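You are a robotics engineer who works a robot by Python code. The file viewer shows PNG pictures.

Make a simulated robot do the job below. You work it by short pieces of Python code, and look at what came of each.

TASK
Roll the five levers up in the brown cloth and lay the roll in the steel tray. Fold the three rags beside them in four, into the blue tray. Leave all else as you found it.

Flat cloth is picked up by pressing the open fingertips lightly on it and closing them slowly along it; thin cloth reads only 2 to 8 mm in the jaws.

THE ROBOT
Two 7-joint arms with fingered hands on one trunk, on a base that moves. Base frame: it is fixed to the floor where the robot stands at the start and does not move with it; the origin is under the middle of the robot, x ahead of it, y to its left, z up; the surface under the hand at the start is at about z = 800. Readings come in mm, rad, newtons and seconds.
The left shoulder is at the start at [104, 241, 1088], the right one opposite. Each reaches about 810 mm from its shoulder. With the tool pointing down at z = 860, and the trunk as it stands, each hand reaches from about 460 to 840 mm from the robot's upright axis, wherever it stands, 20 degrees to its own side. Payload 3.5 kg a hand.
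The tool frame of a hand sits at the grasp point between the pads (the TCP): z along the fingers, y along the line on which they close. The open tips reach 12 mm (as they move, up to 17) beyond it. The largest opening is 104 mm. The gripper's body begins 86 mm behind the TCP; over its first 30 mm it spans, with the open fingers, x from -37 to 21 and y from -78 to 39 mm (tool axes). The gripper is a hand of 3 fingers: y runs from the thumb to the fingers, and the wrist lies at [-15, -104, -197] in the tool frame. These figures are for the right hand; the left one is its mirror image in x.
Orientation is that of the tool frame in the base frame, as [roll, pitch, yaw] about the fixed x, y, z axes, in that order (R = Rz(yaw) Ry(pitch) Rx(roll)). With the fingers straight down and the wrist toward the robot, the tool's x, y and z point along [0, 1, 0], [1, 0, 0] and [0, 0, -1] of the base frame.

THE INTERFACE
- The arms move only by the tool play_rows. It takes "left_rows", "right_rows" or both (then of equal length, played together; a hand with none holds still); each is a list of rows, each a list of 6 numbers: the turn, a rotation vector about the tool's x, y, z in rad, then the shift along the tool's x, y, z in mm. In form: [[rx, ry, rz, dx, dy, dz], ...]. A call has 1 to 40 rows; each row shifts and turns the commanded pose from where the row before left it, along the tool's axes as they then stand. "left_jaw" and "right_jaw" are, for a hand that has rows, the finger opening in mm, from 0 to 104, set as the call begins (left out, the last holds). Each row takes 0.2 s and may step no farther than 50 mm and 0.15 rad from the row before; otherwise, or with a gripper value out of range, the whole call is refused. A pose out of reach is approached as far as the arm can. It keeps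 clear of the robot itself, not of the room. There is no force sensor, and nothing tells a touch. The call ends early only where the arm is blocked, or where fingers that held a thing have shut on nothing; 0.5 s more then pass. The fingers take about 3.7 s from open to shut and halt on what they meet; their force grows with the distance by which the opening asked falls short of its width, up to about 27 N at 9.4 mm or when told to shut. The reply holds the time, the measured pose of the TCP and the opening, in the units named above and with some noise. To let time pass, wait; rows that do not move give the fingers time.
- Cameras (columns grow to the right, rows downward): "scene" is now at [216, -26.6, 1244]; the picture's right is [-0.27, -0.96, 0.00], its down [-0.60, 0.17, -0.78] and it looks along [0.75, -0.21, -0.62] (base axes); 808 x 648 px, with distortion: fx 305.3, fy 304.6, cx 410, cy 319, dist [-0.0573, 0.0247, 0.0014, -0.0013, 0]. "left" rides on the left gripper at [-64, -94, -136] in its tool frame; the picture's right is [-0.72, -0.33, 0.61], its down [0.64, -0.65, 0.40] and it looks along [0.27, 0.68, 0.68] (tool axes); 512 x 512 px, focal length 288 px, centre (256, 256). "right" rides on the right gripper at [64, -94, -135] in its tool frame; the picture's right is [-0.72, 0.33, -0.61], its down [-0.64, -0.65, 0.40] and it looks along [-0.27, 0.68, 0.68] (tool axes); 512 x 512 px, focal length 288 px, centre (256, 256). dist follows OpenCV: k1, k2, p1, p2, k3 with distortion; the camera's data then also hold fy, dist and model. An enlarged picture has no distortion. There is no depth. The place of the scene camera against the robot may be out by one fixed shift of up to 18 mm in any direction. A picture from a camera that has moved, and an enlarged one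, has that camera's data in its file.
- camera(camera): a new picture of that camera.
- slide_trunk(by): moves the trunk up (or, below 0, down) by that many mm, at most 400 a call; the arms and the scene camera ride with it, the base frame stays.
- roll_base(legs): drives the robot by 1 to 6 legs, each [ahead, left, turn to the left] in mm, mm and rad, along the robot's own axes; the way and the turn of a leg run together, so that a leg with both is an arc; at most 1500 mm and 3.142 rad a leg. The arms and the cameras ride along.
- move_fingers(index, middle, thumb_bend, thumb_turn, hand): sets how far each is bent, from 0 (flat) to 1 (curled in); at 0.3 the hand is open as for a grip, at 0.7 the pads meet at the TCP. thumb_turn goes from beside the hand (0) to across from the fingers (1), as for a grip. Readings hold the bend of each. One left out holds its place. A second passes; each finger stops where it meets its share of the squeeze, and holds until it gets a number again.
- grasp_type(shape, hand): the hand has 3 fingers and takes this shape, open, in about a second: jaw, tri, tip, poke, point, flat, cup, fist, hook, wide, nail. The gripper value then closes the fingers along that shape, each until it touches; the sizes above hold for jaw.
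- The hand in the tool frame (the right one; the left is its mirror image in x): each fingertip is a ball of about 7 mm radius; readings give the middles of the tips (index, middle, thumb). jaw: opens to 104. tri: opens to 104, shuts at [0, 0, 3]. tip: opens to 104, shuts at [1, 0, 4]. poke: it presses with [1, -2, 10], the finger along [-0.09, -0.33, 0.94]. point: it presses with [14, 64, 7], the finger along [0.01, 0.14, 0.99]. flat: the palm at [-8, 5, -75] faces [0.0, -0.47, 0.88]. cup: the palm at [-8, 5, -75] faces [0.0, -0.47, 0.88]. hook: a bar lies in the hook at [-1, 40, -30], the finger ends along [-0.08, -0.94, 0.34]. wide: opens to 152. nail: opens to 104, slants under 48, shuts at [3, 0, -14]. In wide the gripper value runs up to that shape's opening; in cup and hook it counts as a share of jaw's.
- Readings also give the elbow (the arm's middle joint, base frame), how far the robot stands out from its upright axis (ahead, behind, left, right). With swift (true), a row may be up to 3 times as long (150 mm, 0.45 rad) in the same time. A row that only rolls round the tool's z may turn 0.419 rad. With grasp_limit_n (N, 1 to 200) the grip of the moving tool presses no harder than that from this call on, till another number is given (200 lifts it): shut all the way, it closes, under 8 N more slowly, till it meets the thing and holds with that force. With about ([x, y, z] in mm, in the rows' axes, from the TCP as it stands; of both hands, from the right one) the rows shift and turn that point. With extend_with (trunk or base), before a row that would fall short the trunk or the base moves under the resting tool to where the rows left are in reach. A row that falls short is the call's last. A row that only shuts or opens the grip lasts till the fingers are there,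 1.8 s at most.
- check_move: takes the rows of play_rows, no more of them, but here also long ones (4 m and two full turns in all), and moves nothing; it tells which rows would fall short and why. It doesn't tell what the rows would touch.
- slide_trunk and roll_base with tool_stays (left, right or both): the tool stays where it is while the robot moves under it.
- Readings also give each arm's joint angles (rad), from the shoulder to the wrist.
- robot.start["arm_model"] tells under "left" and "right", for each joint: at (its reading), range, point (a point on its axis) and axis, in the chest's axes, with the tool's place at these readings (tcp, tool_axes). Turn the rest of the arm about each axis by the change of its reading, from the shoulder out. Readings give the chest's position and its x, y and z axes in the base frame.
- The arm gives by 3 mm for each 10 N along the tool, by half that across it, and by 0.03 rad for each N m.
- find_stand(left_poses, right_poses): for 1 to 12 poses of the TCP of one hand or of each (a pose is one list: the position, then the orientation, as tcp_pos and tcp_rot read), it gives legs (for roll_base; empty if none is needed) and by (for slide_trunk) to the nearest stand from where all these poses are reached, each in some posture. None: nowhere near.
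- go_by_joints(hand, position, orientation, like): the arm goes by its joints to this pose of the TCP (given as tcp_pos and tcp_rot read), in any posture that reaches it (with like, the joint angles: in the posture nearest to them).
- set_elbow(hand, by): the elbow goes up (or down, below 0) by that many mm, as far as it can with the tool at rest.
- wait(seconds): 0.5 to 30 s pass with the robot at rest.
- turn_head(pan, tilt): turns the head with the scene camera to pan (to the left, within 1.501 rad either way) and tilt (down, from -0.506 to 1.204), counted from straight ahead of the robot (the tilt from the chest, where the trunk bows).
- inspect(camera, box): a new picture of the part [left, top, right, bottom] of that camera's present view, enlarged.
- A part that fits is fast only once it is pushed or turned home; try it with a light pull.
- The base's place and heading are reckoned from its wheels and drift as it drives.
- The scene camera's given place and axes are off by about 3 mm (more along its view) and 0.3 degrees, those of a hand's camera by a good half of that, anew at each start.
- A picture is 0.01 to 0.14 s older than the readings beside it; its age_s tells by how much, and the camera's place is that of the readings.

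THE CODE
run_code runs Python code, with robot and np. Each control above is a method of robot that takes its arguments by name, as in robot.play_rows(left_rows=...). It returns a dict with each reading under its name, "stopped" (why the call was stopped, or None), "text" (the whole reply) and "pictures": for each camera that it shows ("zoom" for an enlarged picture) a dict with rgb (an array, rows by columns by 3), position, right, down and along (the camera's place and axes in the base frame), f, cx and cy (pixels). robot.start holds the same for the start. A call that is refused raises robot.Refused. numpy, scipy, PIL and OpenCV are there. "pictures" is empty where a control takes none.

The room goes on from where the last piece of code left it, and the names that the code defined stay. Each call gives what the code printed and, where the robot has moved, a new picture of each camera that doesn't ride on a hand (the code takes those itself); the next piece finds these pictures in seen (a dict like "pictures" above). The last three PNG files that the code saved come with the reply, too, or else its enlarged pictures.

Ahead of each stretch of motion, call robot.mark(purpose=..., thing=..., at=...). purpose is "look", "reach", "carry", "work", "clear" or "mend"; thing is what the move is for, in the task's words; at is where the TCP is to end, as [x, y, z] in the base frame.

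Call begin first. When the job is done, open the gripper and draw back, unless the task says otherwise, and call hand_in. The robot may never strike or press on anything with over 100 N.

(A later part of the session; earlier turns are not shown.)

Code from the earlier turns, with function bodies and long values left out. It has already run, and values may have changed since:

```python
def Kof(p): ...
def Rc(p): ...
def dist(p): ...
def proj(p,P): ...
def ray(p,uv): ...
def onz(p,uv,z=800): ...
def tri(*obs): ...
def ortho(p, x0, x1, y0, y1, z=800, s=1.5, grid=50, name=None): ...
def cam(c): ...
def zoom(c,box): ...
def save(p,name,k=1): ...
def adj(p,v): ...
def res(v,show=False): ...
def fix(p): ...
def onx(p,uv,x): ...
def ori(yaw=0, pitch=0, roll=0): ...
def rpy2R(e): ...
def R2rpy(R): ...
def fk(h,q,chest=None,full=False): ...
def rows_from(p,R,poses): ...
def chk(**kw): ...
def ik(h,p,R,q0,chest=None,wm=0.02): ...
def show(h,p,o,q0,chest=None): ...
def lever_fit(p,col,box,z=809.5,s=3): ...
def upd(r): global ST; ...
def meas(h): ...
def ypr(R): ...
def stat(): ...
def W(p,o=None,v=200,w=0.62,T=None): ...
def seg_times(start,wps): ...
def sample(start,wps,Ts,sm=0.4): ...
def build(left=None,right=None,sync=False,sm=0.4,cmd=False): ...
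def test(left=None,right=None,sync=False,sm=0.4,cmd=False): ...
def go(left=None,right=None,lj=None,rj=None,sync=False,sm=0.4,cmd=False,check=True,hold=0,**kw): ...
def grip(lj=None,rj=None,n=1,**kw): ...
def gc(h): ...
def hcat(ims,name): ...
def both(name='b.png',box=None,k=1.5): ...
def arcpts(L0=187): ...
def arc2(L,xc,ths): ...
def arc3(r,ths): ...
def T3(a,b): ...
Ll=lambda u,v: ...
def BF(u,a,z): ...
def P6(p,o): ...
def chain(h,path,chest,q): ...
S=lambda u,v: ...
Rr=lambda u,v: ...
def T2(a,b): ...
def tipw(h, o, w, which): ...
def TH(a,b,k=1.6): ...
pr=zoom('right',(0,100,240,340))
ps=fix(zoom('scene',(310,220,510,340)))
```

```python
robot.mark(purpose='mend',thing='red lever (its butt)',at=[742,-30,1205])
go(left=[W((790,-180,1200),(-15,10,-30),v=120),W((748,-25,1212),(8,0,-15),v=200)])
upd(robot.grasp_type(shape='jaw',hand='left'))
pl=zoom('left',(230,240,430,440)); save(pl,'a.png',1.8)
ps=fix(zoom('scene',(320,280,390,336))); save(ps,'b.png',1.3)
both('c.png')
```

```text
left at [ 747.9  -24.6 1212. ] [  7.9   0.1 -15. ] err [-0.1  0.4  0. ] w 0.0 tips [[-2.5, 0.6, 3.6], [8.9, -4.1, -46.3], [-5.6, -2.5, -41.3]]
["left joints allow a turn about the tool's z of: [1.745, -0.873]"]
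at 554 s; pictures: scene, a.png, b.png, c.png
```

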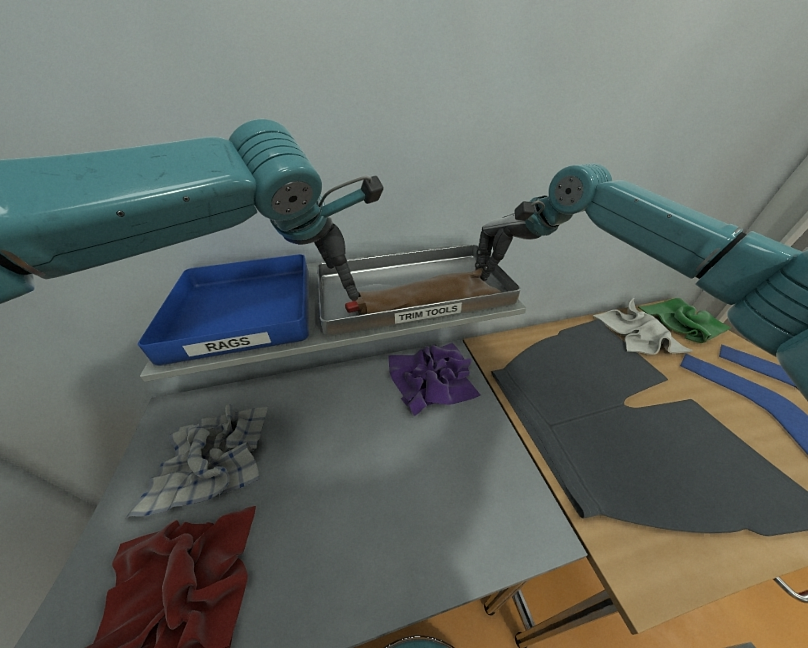

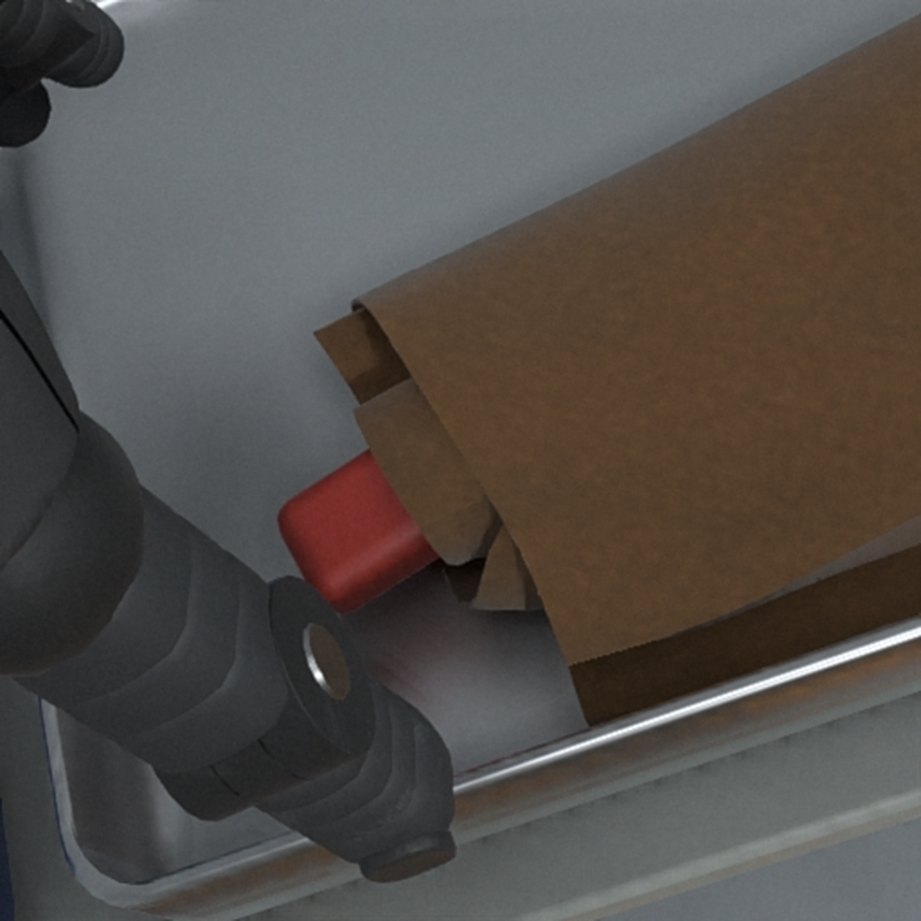

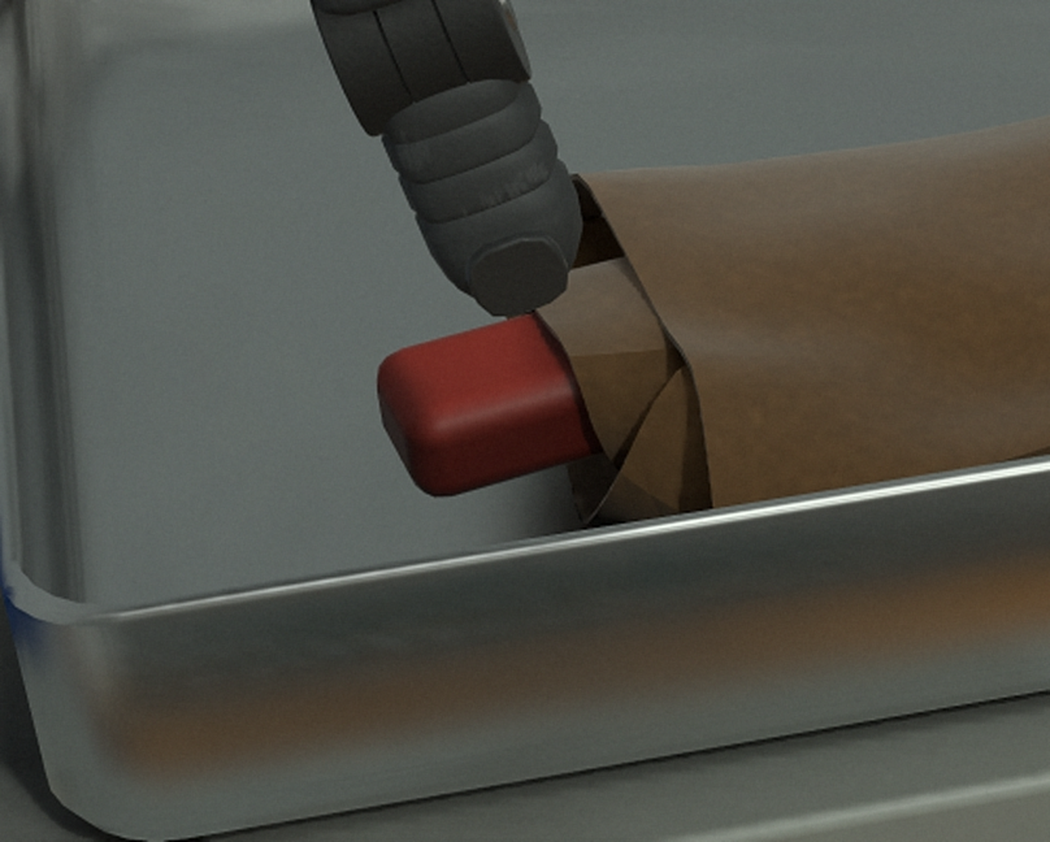

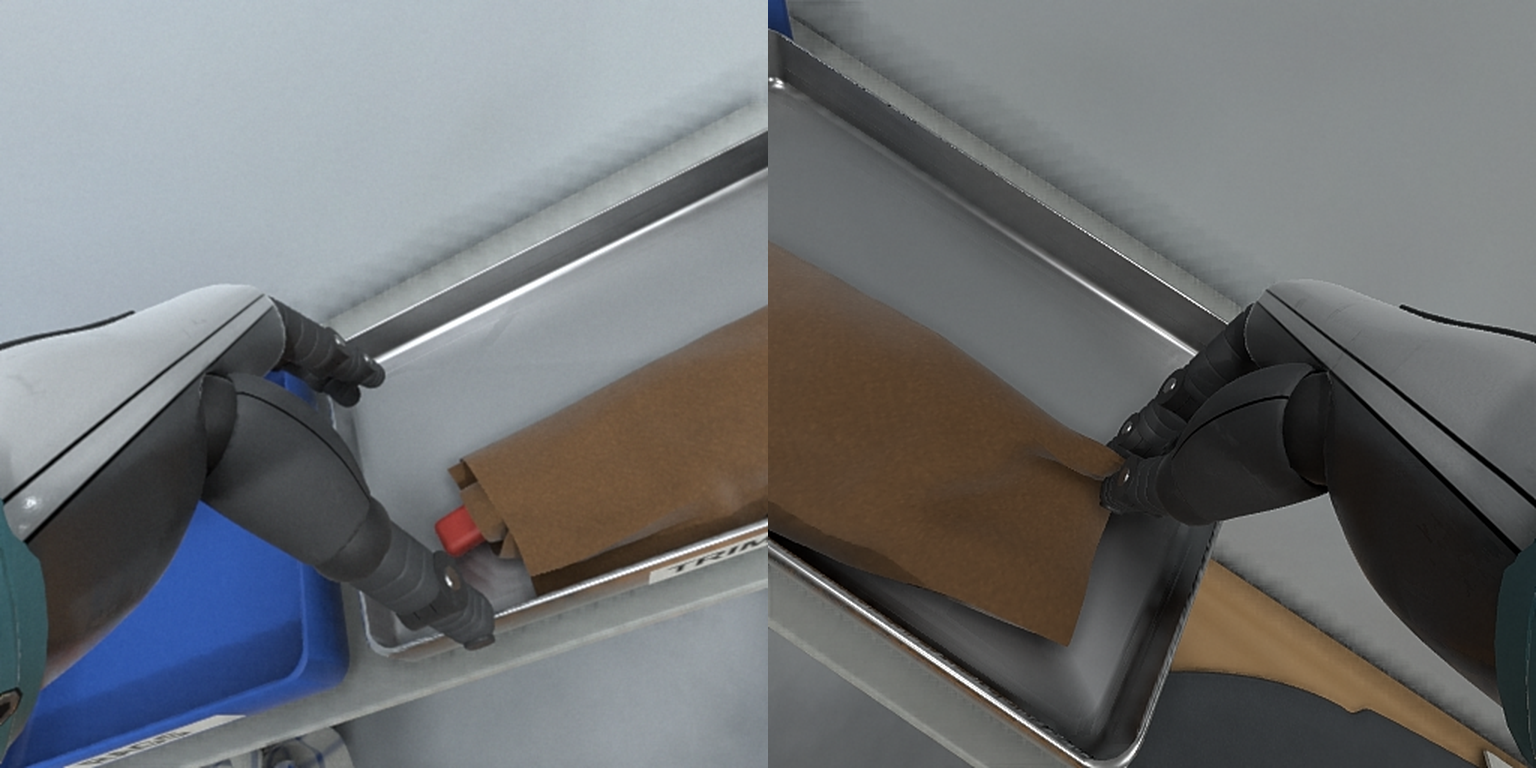

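```python
def TL(a,b): return tri((pl,np.array(a)/1.8),(ps,np.array(b)/1.3))
for a,b in [((283,515),(385,358)),((325,585),(432,425)),((372,450),(533,315)),((420,530),(572,388)),((342,612),(435,495)),((438,558),(600,452)),((357,302),(578,175)),((472,607),(585,522))]:
    print(TL(a,b))
```

```text
(array([ 743.2,  -20.7, 1156.6]), array([0.1, 0.1]))
(array([ 731. ,  -23.9, 1155.2]), array([0.4, 0.4]))
(array([ 747.6,  -38. , 1156.5]), array([0.3, 0.3]))
(array([ 733.6,  -40.4, 1155.3]), array([0.3, 0.3]))
(array([ 729.4,  -23.2, 1146.4]), array([0.2, 0.2]))
(array([ 731.1,  -41.6, 1147.7]), array([1.2, 1.2]))
(array([ 770.3,  -45.9, 1160.4]), array([1.4, 1.4]))
(array([ 725. ,  -40.8, 1142. ]), array([1.2, 1.2]))
at 554 s; pictures: none, as the robot has not moved
```

```python
robot.mark(purpose='mend',thing='red lever (its butt)',at=[738.5,-31,1155])
go(left=[W((740,-29,1186),(12,0,-8),T=2.2),W((738.5,-31,1155),(12,0,-8),v=55)],lj=34)
pl=zoom('left',(170,220,370,420)); save(pl,'a.png',1.6)
ps=fix(zoom('scene',(320,280,390,336))); save(ps,'b.png',1.0)
```

```text
left at [ 738.5  -30.6 1155.4] [11.9 -0.  -8.2] err [0.  0.4 0.4] w 32.8 tips [[-5.8, 24.0, 4.3], [11.2, 24.0, 4.5], [0.3, -24.7, 2.7]]
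["left joints allow a turn about the tool's z of: [1.92, -0.873]"]
at 559 s; pictures: scene, a.png, b.png
```

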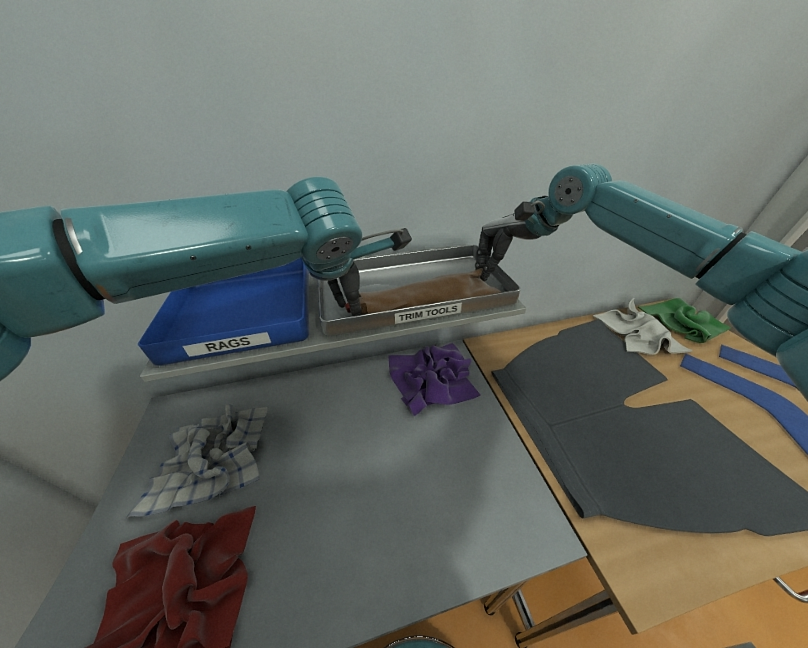

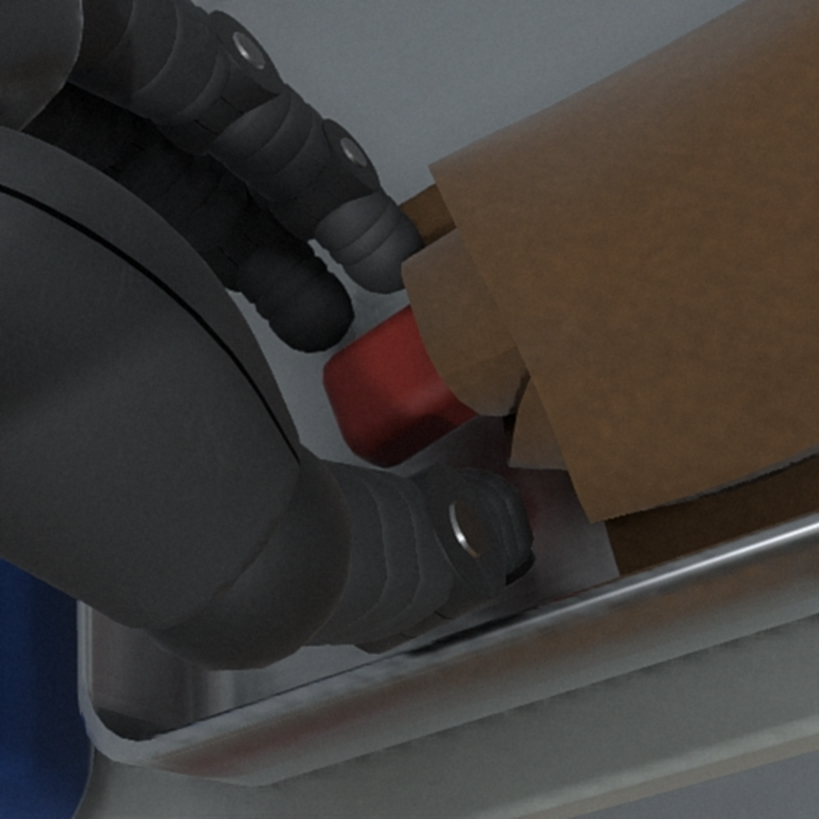

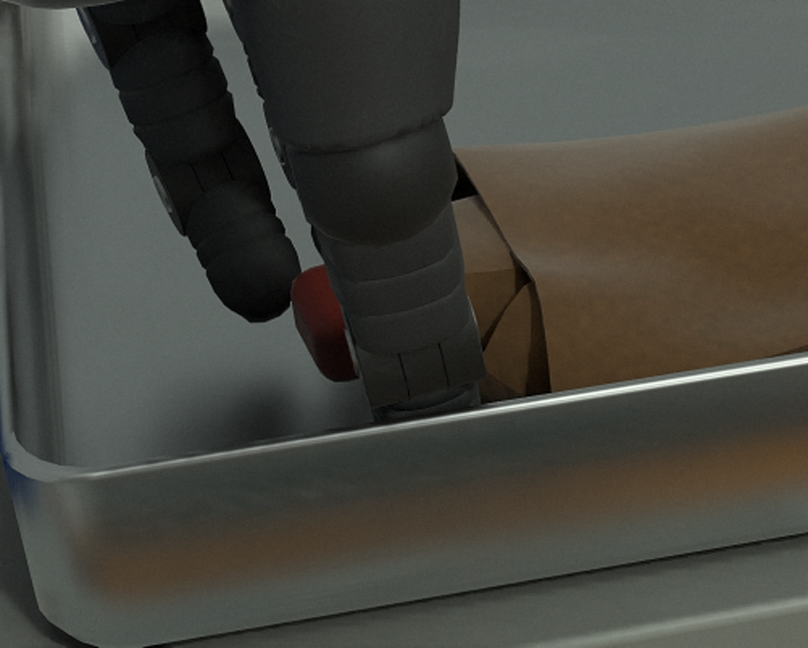

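```python
go(left=[W((738.7,-32,1155),(12,0,-8),T=0.6)],lj=0,cmd=True,hold=3,grasp_limit_n=10)
pl=zoom('left',(170,220,370,420)); save(pl,'a.png',1.6)
ps=fix(zoom('scene',(320,280,390,336))); save(ps,'b.png',1.0)
```

```text
left at [ 738.2  -31.5 1155.6] [11.9  0.  -8.3] err [-0.5  0.5  0.6] w 11.0 tips [[-5.7, 11.1, 3.5], [10.7, 14.2, 4.4], [0.1, -15.8, 2.3]]
["left joints allow a turn about the tool's z of: [1.92, -0.873]"]
at 566 s; pictures: scene, a.png, b.png
```

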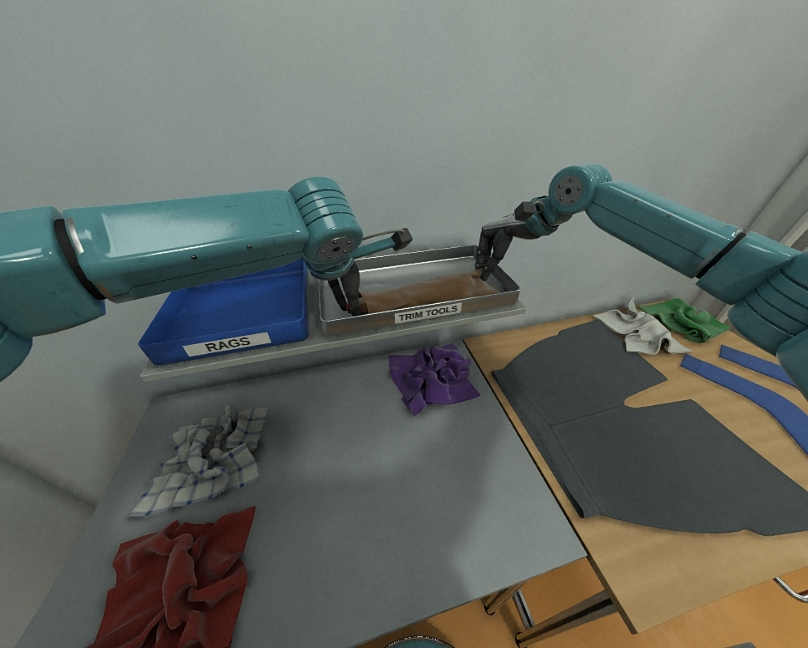

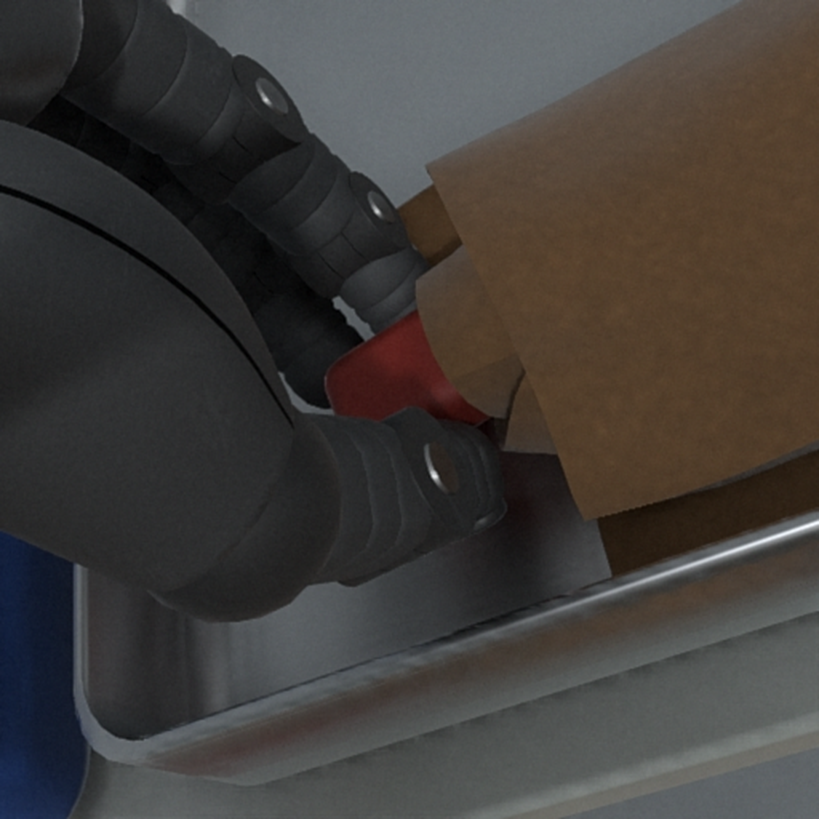

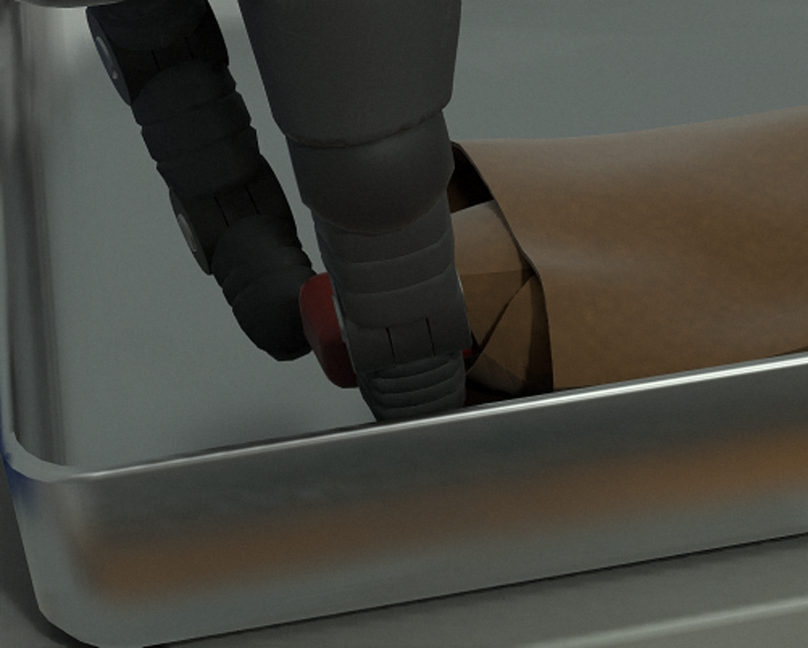

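```python
robot.mark(purpose='mend',thing='red lever (drawn clear of the cloth)',at=[736,-12,1157])
go(left=[W((736,-12.5,1157),(11,0,-8),v=28)],cmd=True)
both('a.png')
ps=fix(zoom('scene',(310,220,510,340))); save(ps,'b.png',1.5)
```

```text
left at [ 736.2  -12.1 1157.4] [11.4 -0.  -8.3] err [0.2 0.4 0.4] w 11.0 tips [[-5.7, 11.1, 3.5], [10.7, 14.2, 4.4], [0.1, -15.8, 2.3]]
["left joints allow a turn about the tool's z of: [1.92, -1.047]"]
at 570 s; pictures: scene, a.png, b.png
```

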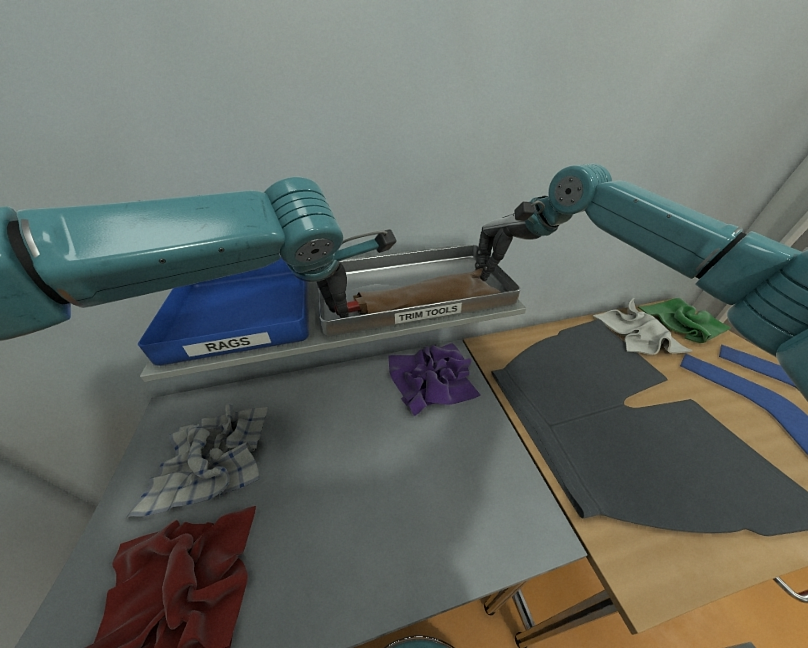

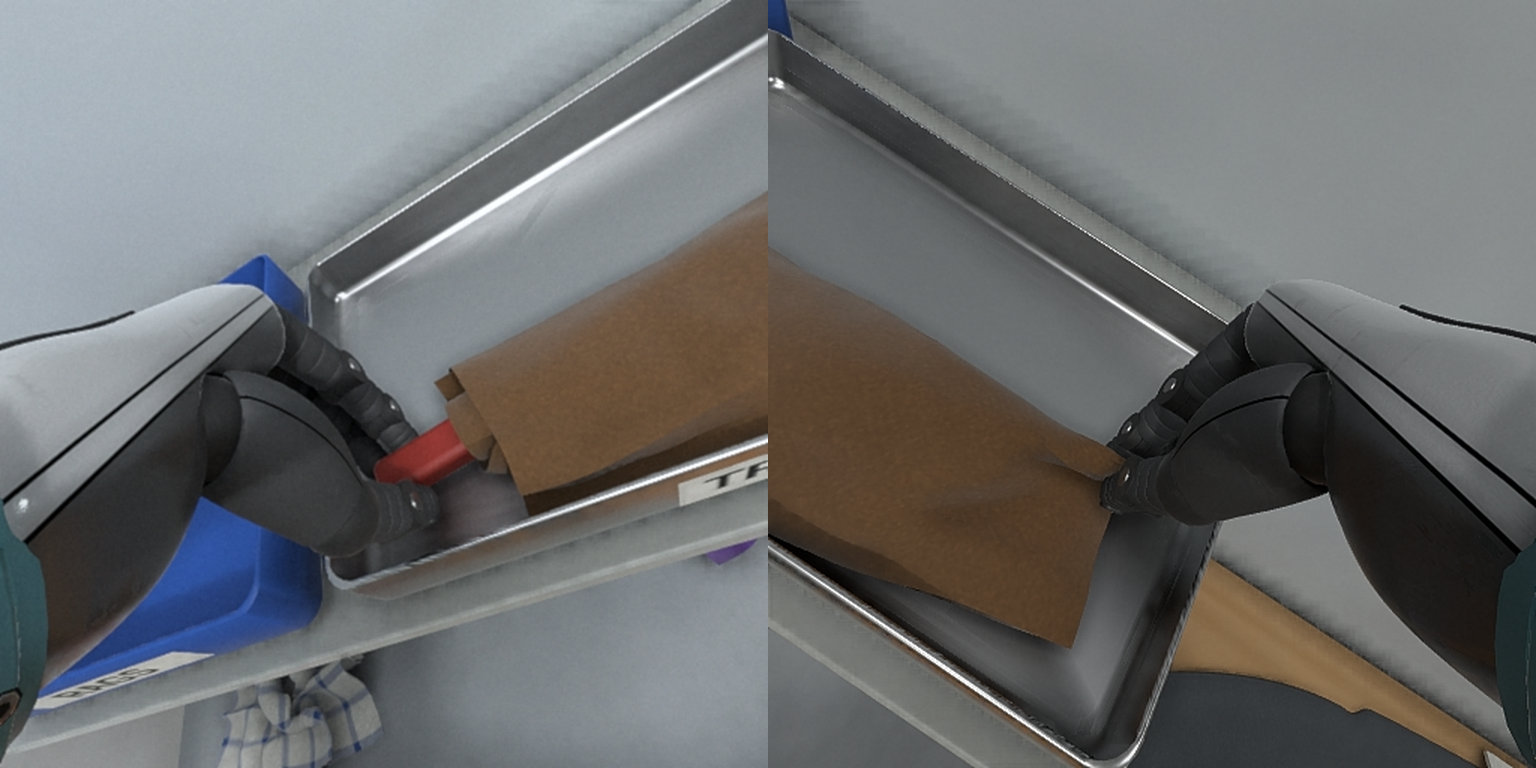

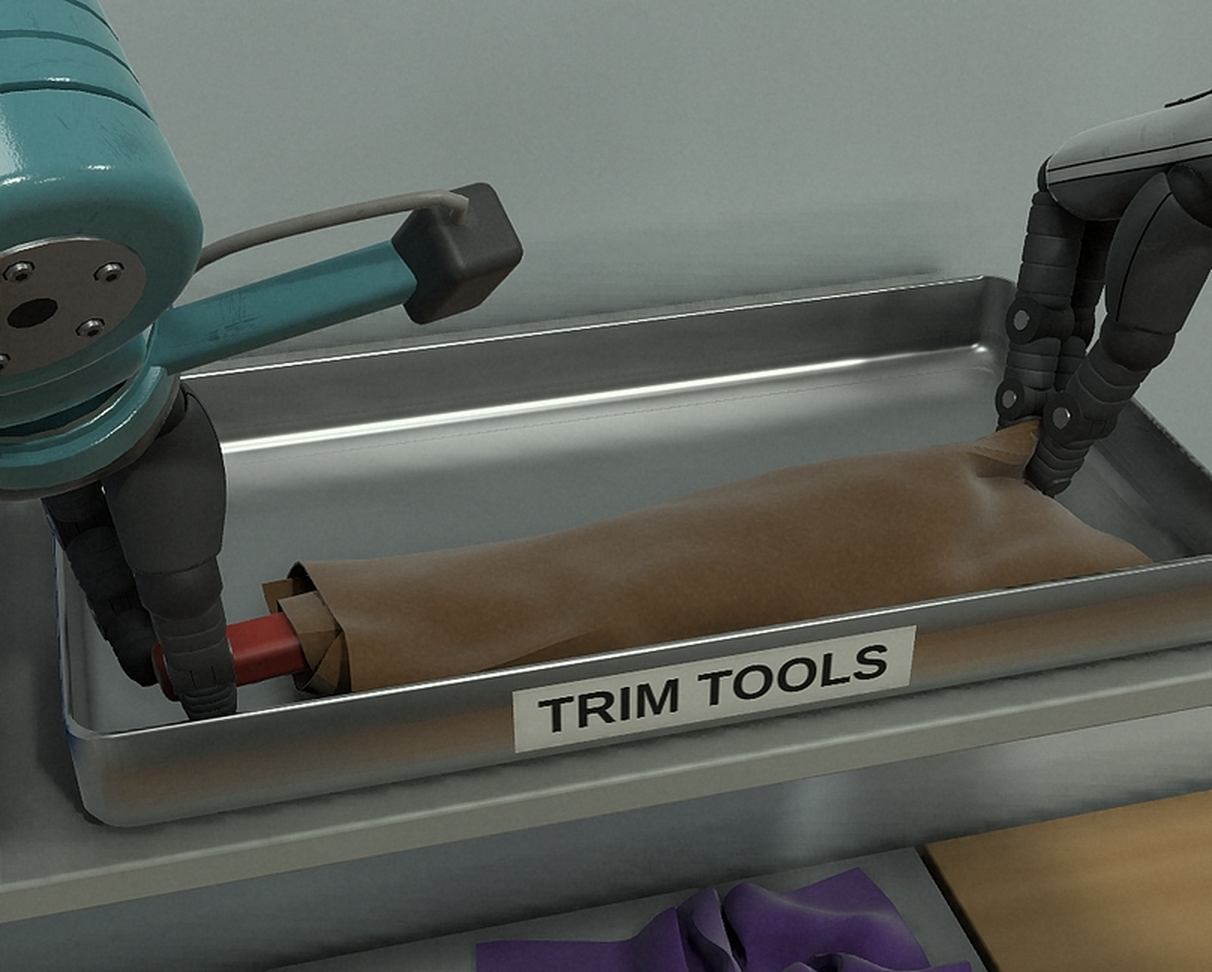

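```python
robot.mark(purpose='mend',thing='red lever (slid back into the roll)',at=[745,-42,1157])
go(left=[W((743,-13,1158),(3,0,-8),T=0.8),W((744.5,-42,1157),(3,0,-8),v=30)],right=[W((786,-297,1171),(5,0,18),T=0.8)],cmd=True)
both('a.png')
ps=fix(zoom('scene',(310,220,510,340))); save(ps,'b.png',1.5)
```

```text
left at [ 744.   -41.3 1157.3] [ 2.9  0.  -8.1] err [-0.5  0.7  0.3] w 11.0 tips [[-5.7, 11.1, 3.5], [10.7, 14.2, 4.4], [0.1, -15.8, 2.3]]
right at [ 787.  -296.1 1171. ] [ 5.1 -0.1 17.9] err [1.  0.9 0. ] w 0.0 tips [[5.6, 3.6, 4.1], [-13.0, 0.2, 2.7], [-2.4, -7.4, 3.8]]
["left joints allow a turn about the tool's z of: [1.571, -0.873]", "right joints allow a turn about the tool's z of: [1.571, -0.873]"]
at 575 s; pictures: scene, a.png, b.png
```

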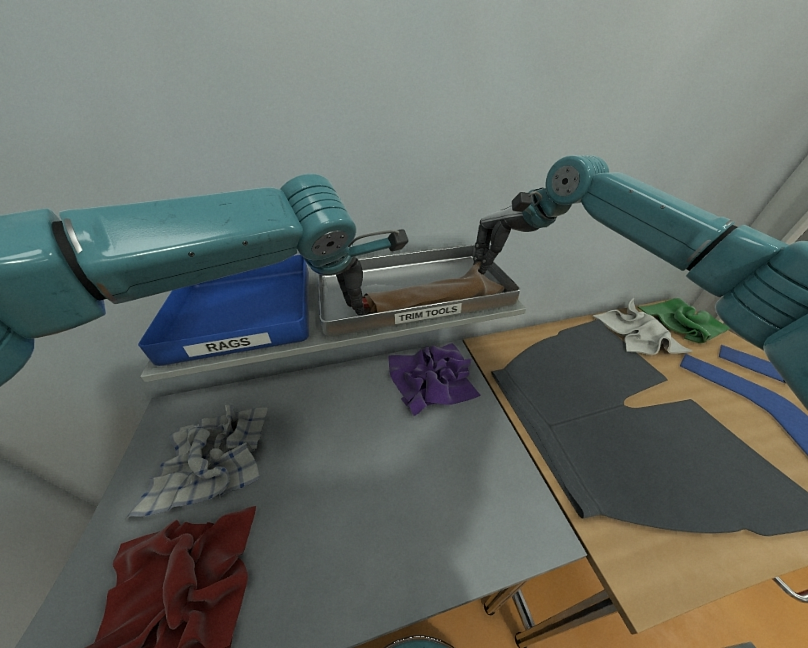

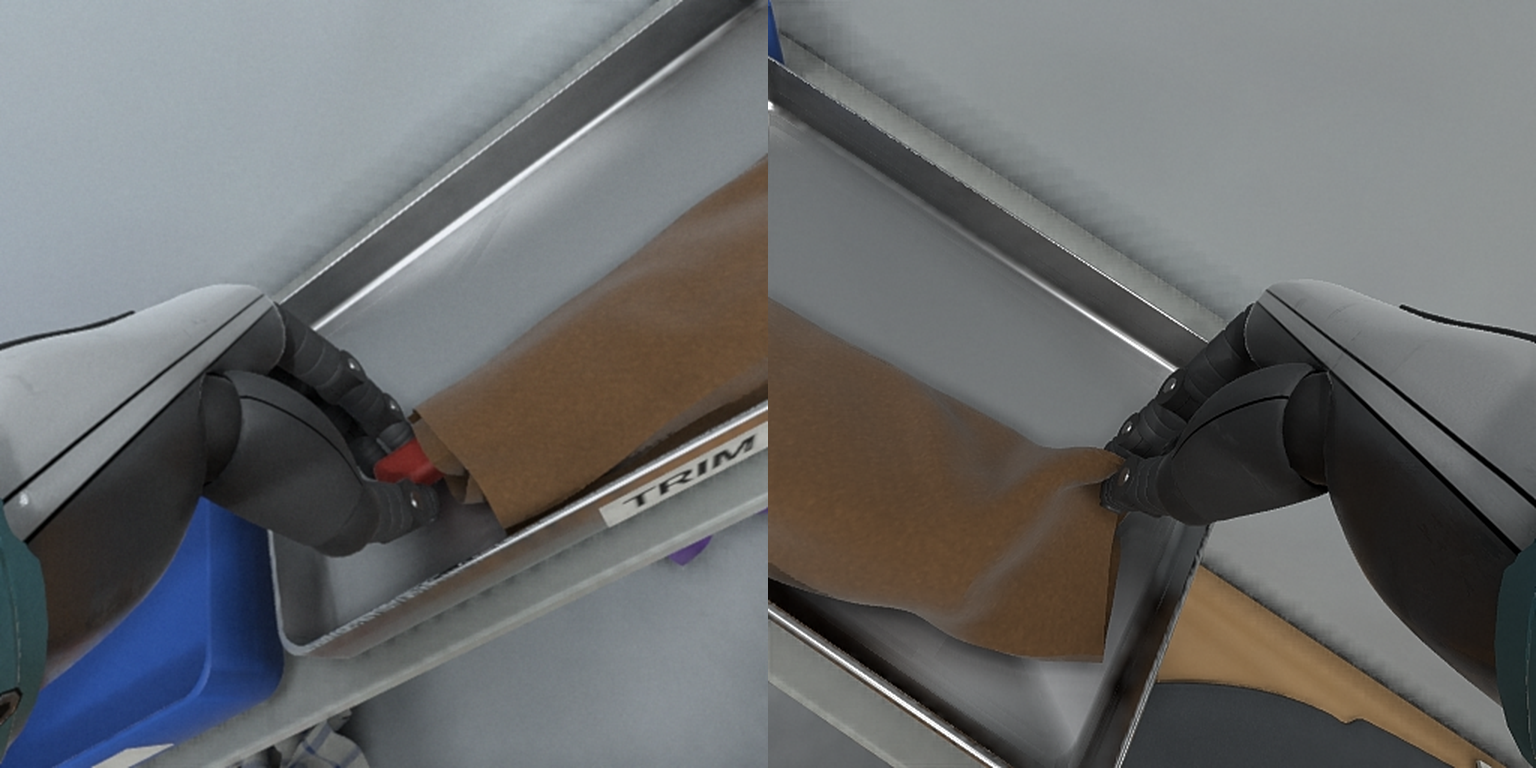

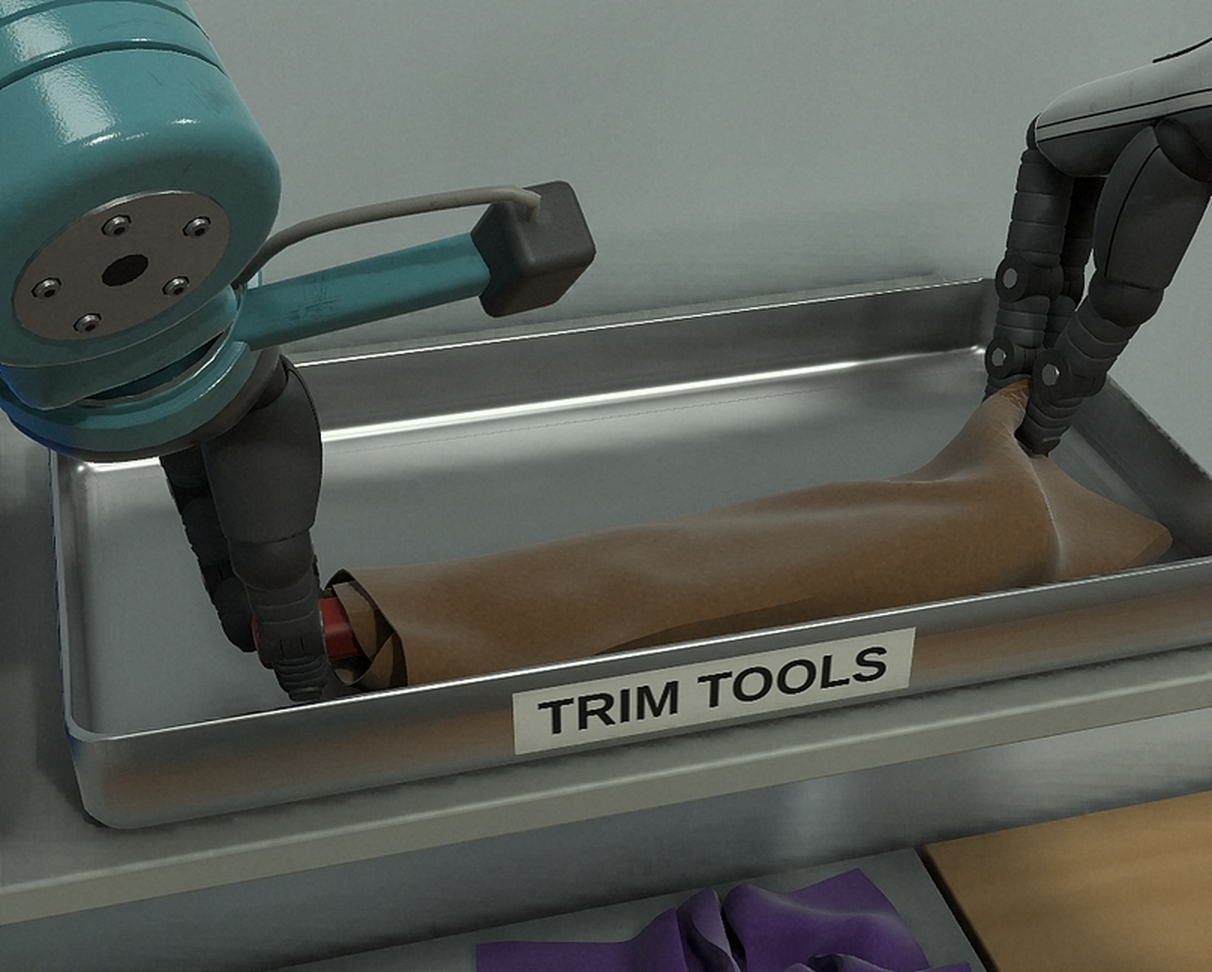

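```python
pr=zoom('right',(0,180,240,420)); save(pr,'a.png',1.8)
pl=zoom('left',(220,230,360,370)); save(pl,'b.png',1.6)
ps=fix(zoom('scene',(390,255,500,325))); save(ps,'c.png',1.5)
for P in [(755,-216,1160),(770,-216,1160),(755,-180,1165)]:
    print(P,np.round(proj(pr,np.array(P))*1.8),np.round(proj(ps,np.array(P))*1.5))
```

```text
(755, -216, 1160) [[349. 408.]] [[644. 411.]]
(770, -216, 1160) [[426. 342.]] [[613. 368.]]
(755, -180, 1165) [[135. 252.]] [[448. 416.]]
at 579 s; pictures: a.png, b.png, c.png
```

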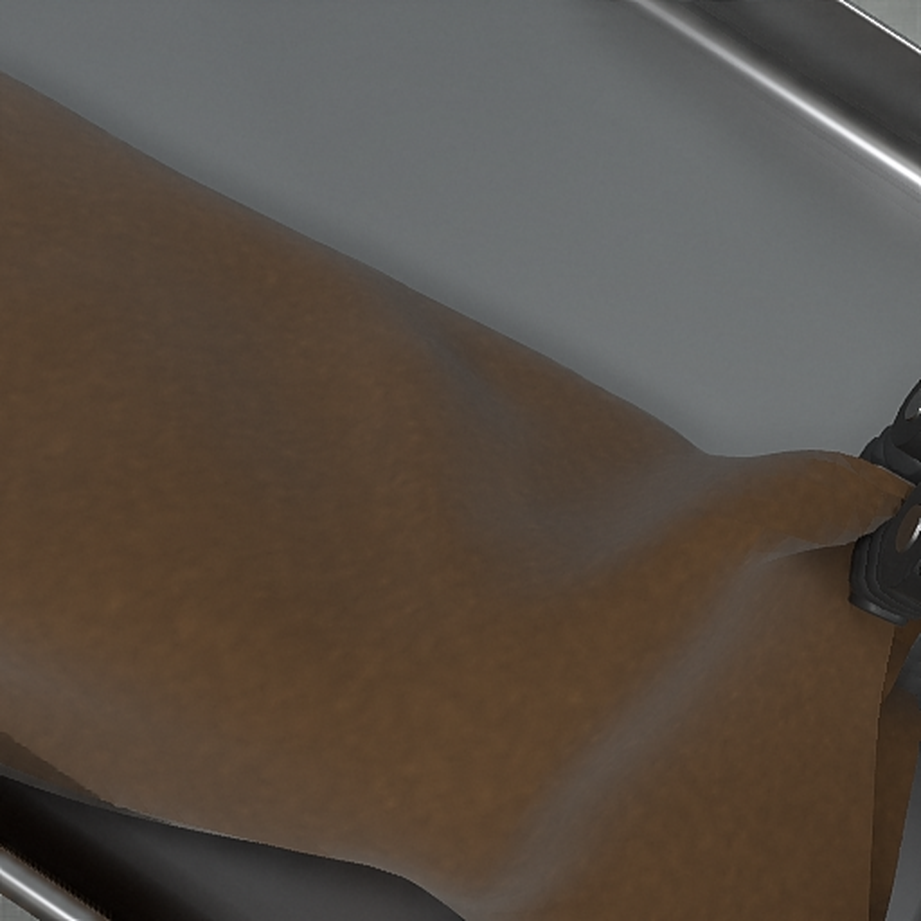

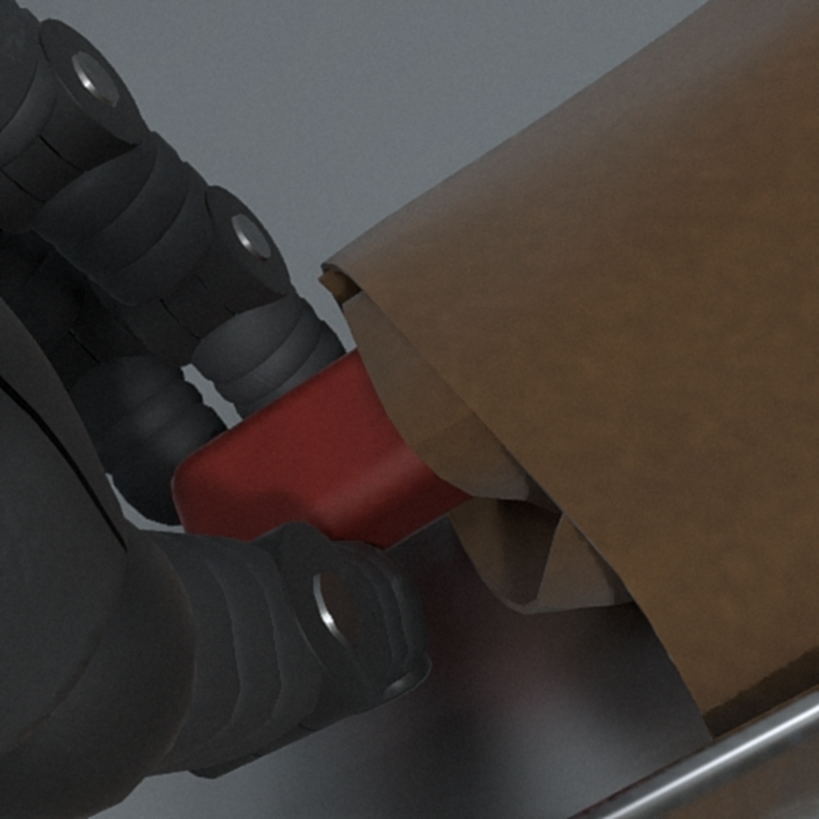

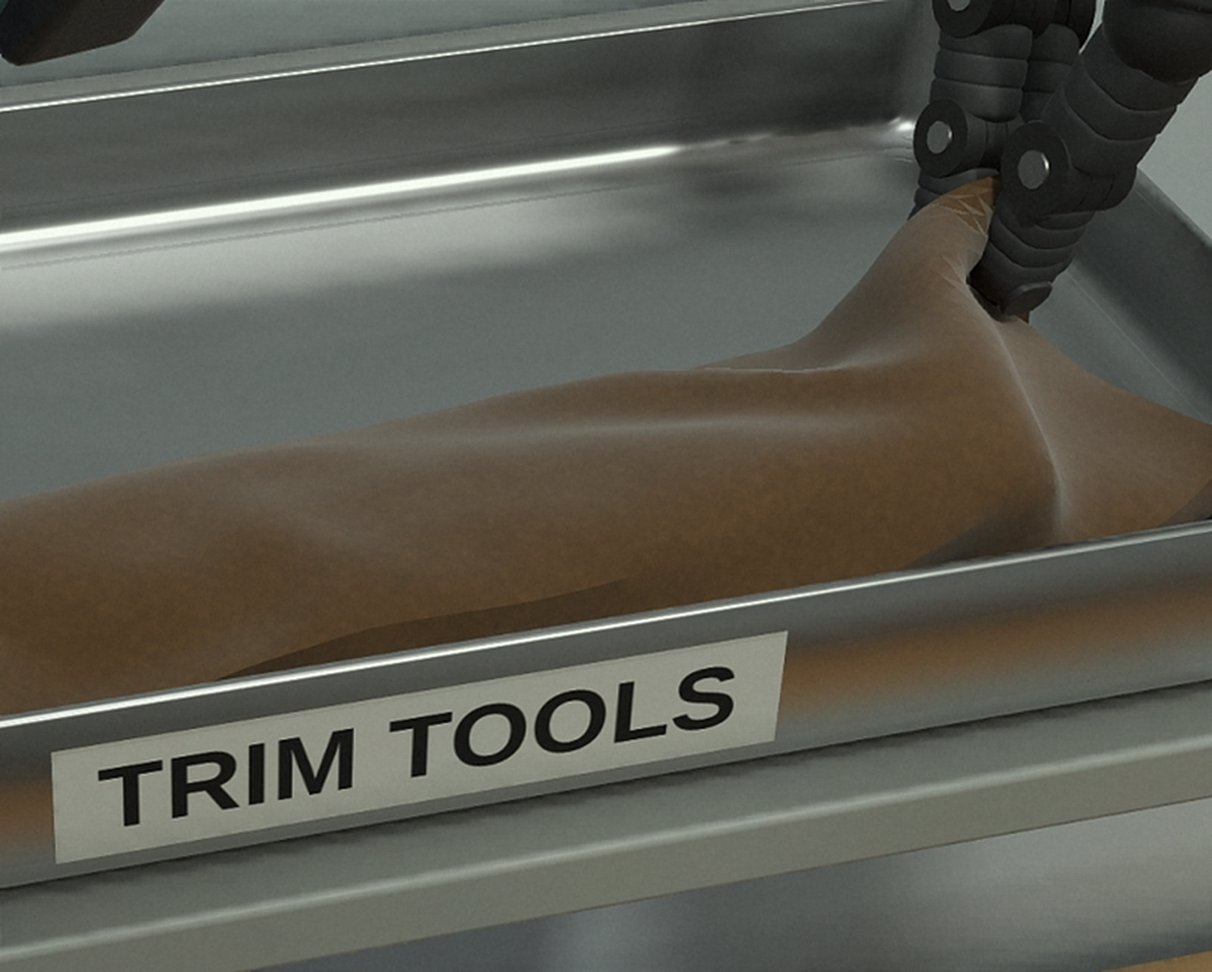

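```python
robot.mark(purpose='mend',thing='red lever (pushed home by its butt)',at=[739,-42,1154])
go(left=[W((744,-41,1157),(3,0,-8),T=0.4),W((741,-12,1156),(3,0,-18),v=50)],lj=27)
go(left=[W((739,-12,1154),(3,0,-20),T=0.8)],lj=3,cmd=True)
pl=zoom('left',(200,210,380,390)); save(pl,'a.png',1.6)
ps=fix(zoom('scene',(320,270,400,334))); save(ps,'b.png',1.2)
```

```text
left at [ 741.5  -13.1 1156.8] [  3.3  -0.2 -18. ] err [ 0.5 -1.1  0.8] w 27.7 tips [[-5.5, 21.5, 4.1], [10.8, 19.8, 4.3], [0.1, -22.5, 3.1]]
["left joints allow a turn about the tool's z of: [1.745, -1.222]"]
left at [ 739.8  -12.5 1153.9] [  3.3  -0.3 -19.9] err [ 0.8 -0.5 -0.1] w 5.1 tips [[-6.2, 5.4, 2.4], [10.7, 6.1, 2.3], [-0.4, -3.9, 1.1]]
["left joints allow a turn about the tool's z of: [1.745, -1.222]"]
at 585 s; pictures: scene, a.png, b.png
```

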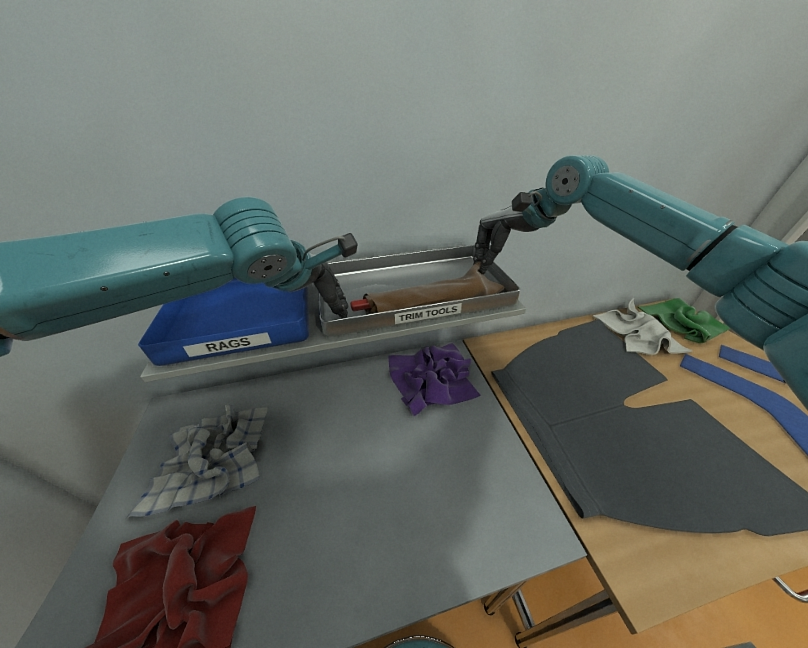

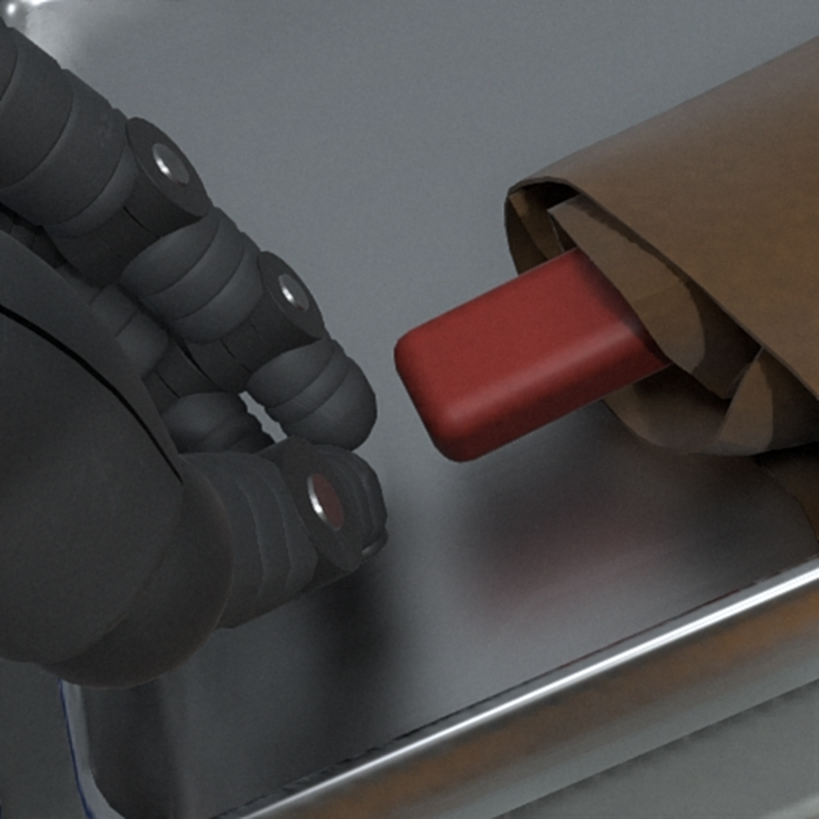

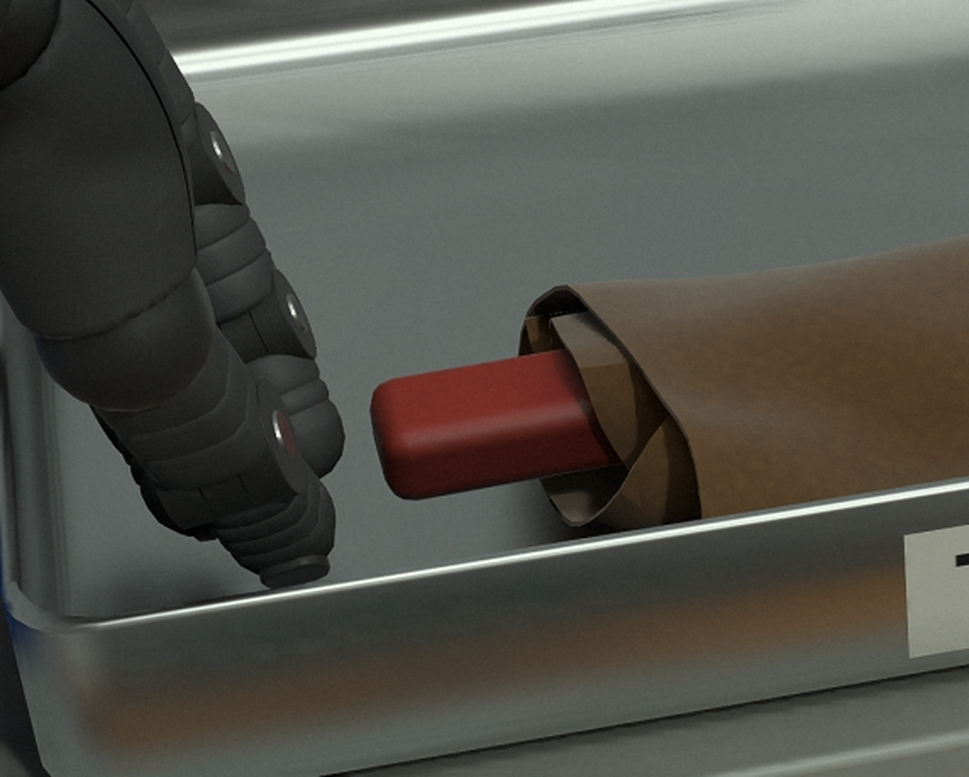

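```python
def TL(a,b,k1=1.6,k2=1.2): return tri((pl,np.array(a)/k1),(ps,np.array(b)/k2))
for a,b in [((400,345),(378,385)),((445,420),(400,437)),((460,460),(410,497)),((577,250),(562,351)),((510,190),(565,288))]: print(TL(a,b))
go(left=[W((739,-35,1155),(3,0,-20),v=25)],cmd=True)
pl=zoom('left',(200,210,380,390)); save(pl,'a.png',1.6)
ps=fix(zoom('scene',(320,270,400,334))); save(ps,'b.png',1.2)
pr=zoom('right',(0,180,240,420)); save(pr,'c.png',1.6)
```

```text
(array([ 749.6,  -30.6, 1155.9]), array([0.1, 0.1]))
(array([ 736.3,  -31.9, 1155.6]), array([0.3, 0.3]))
(array([ 736.1,  -31.8, 1145. ]), array([0.6, 0.6]))
(array([ 752.3,  -57.9, 1154.9]), array([0.2, 0.2]))
(array([ 766. ,  -57.5, 1156.3]), array([3.5, 3.5]))
left at [ 739.2  -35.3 1155.3] [  3.3  -0.3 -19.9] err [ 0.2 -0.3  0.3] w 3.3 tips [[-6.6, 8.0, 3.7], [10.8, 8.8, 4.3], [0.0, -8.5, 3.0]]
["left joints allow a turn about the tool's z of: [1.745, -1.222]"]
at 592 s; pictures: scene, a.png, b.png, c.png
```

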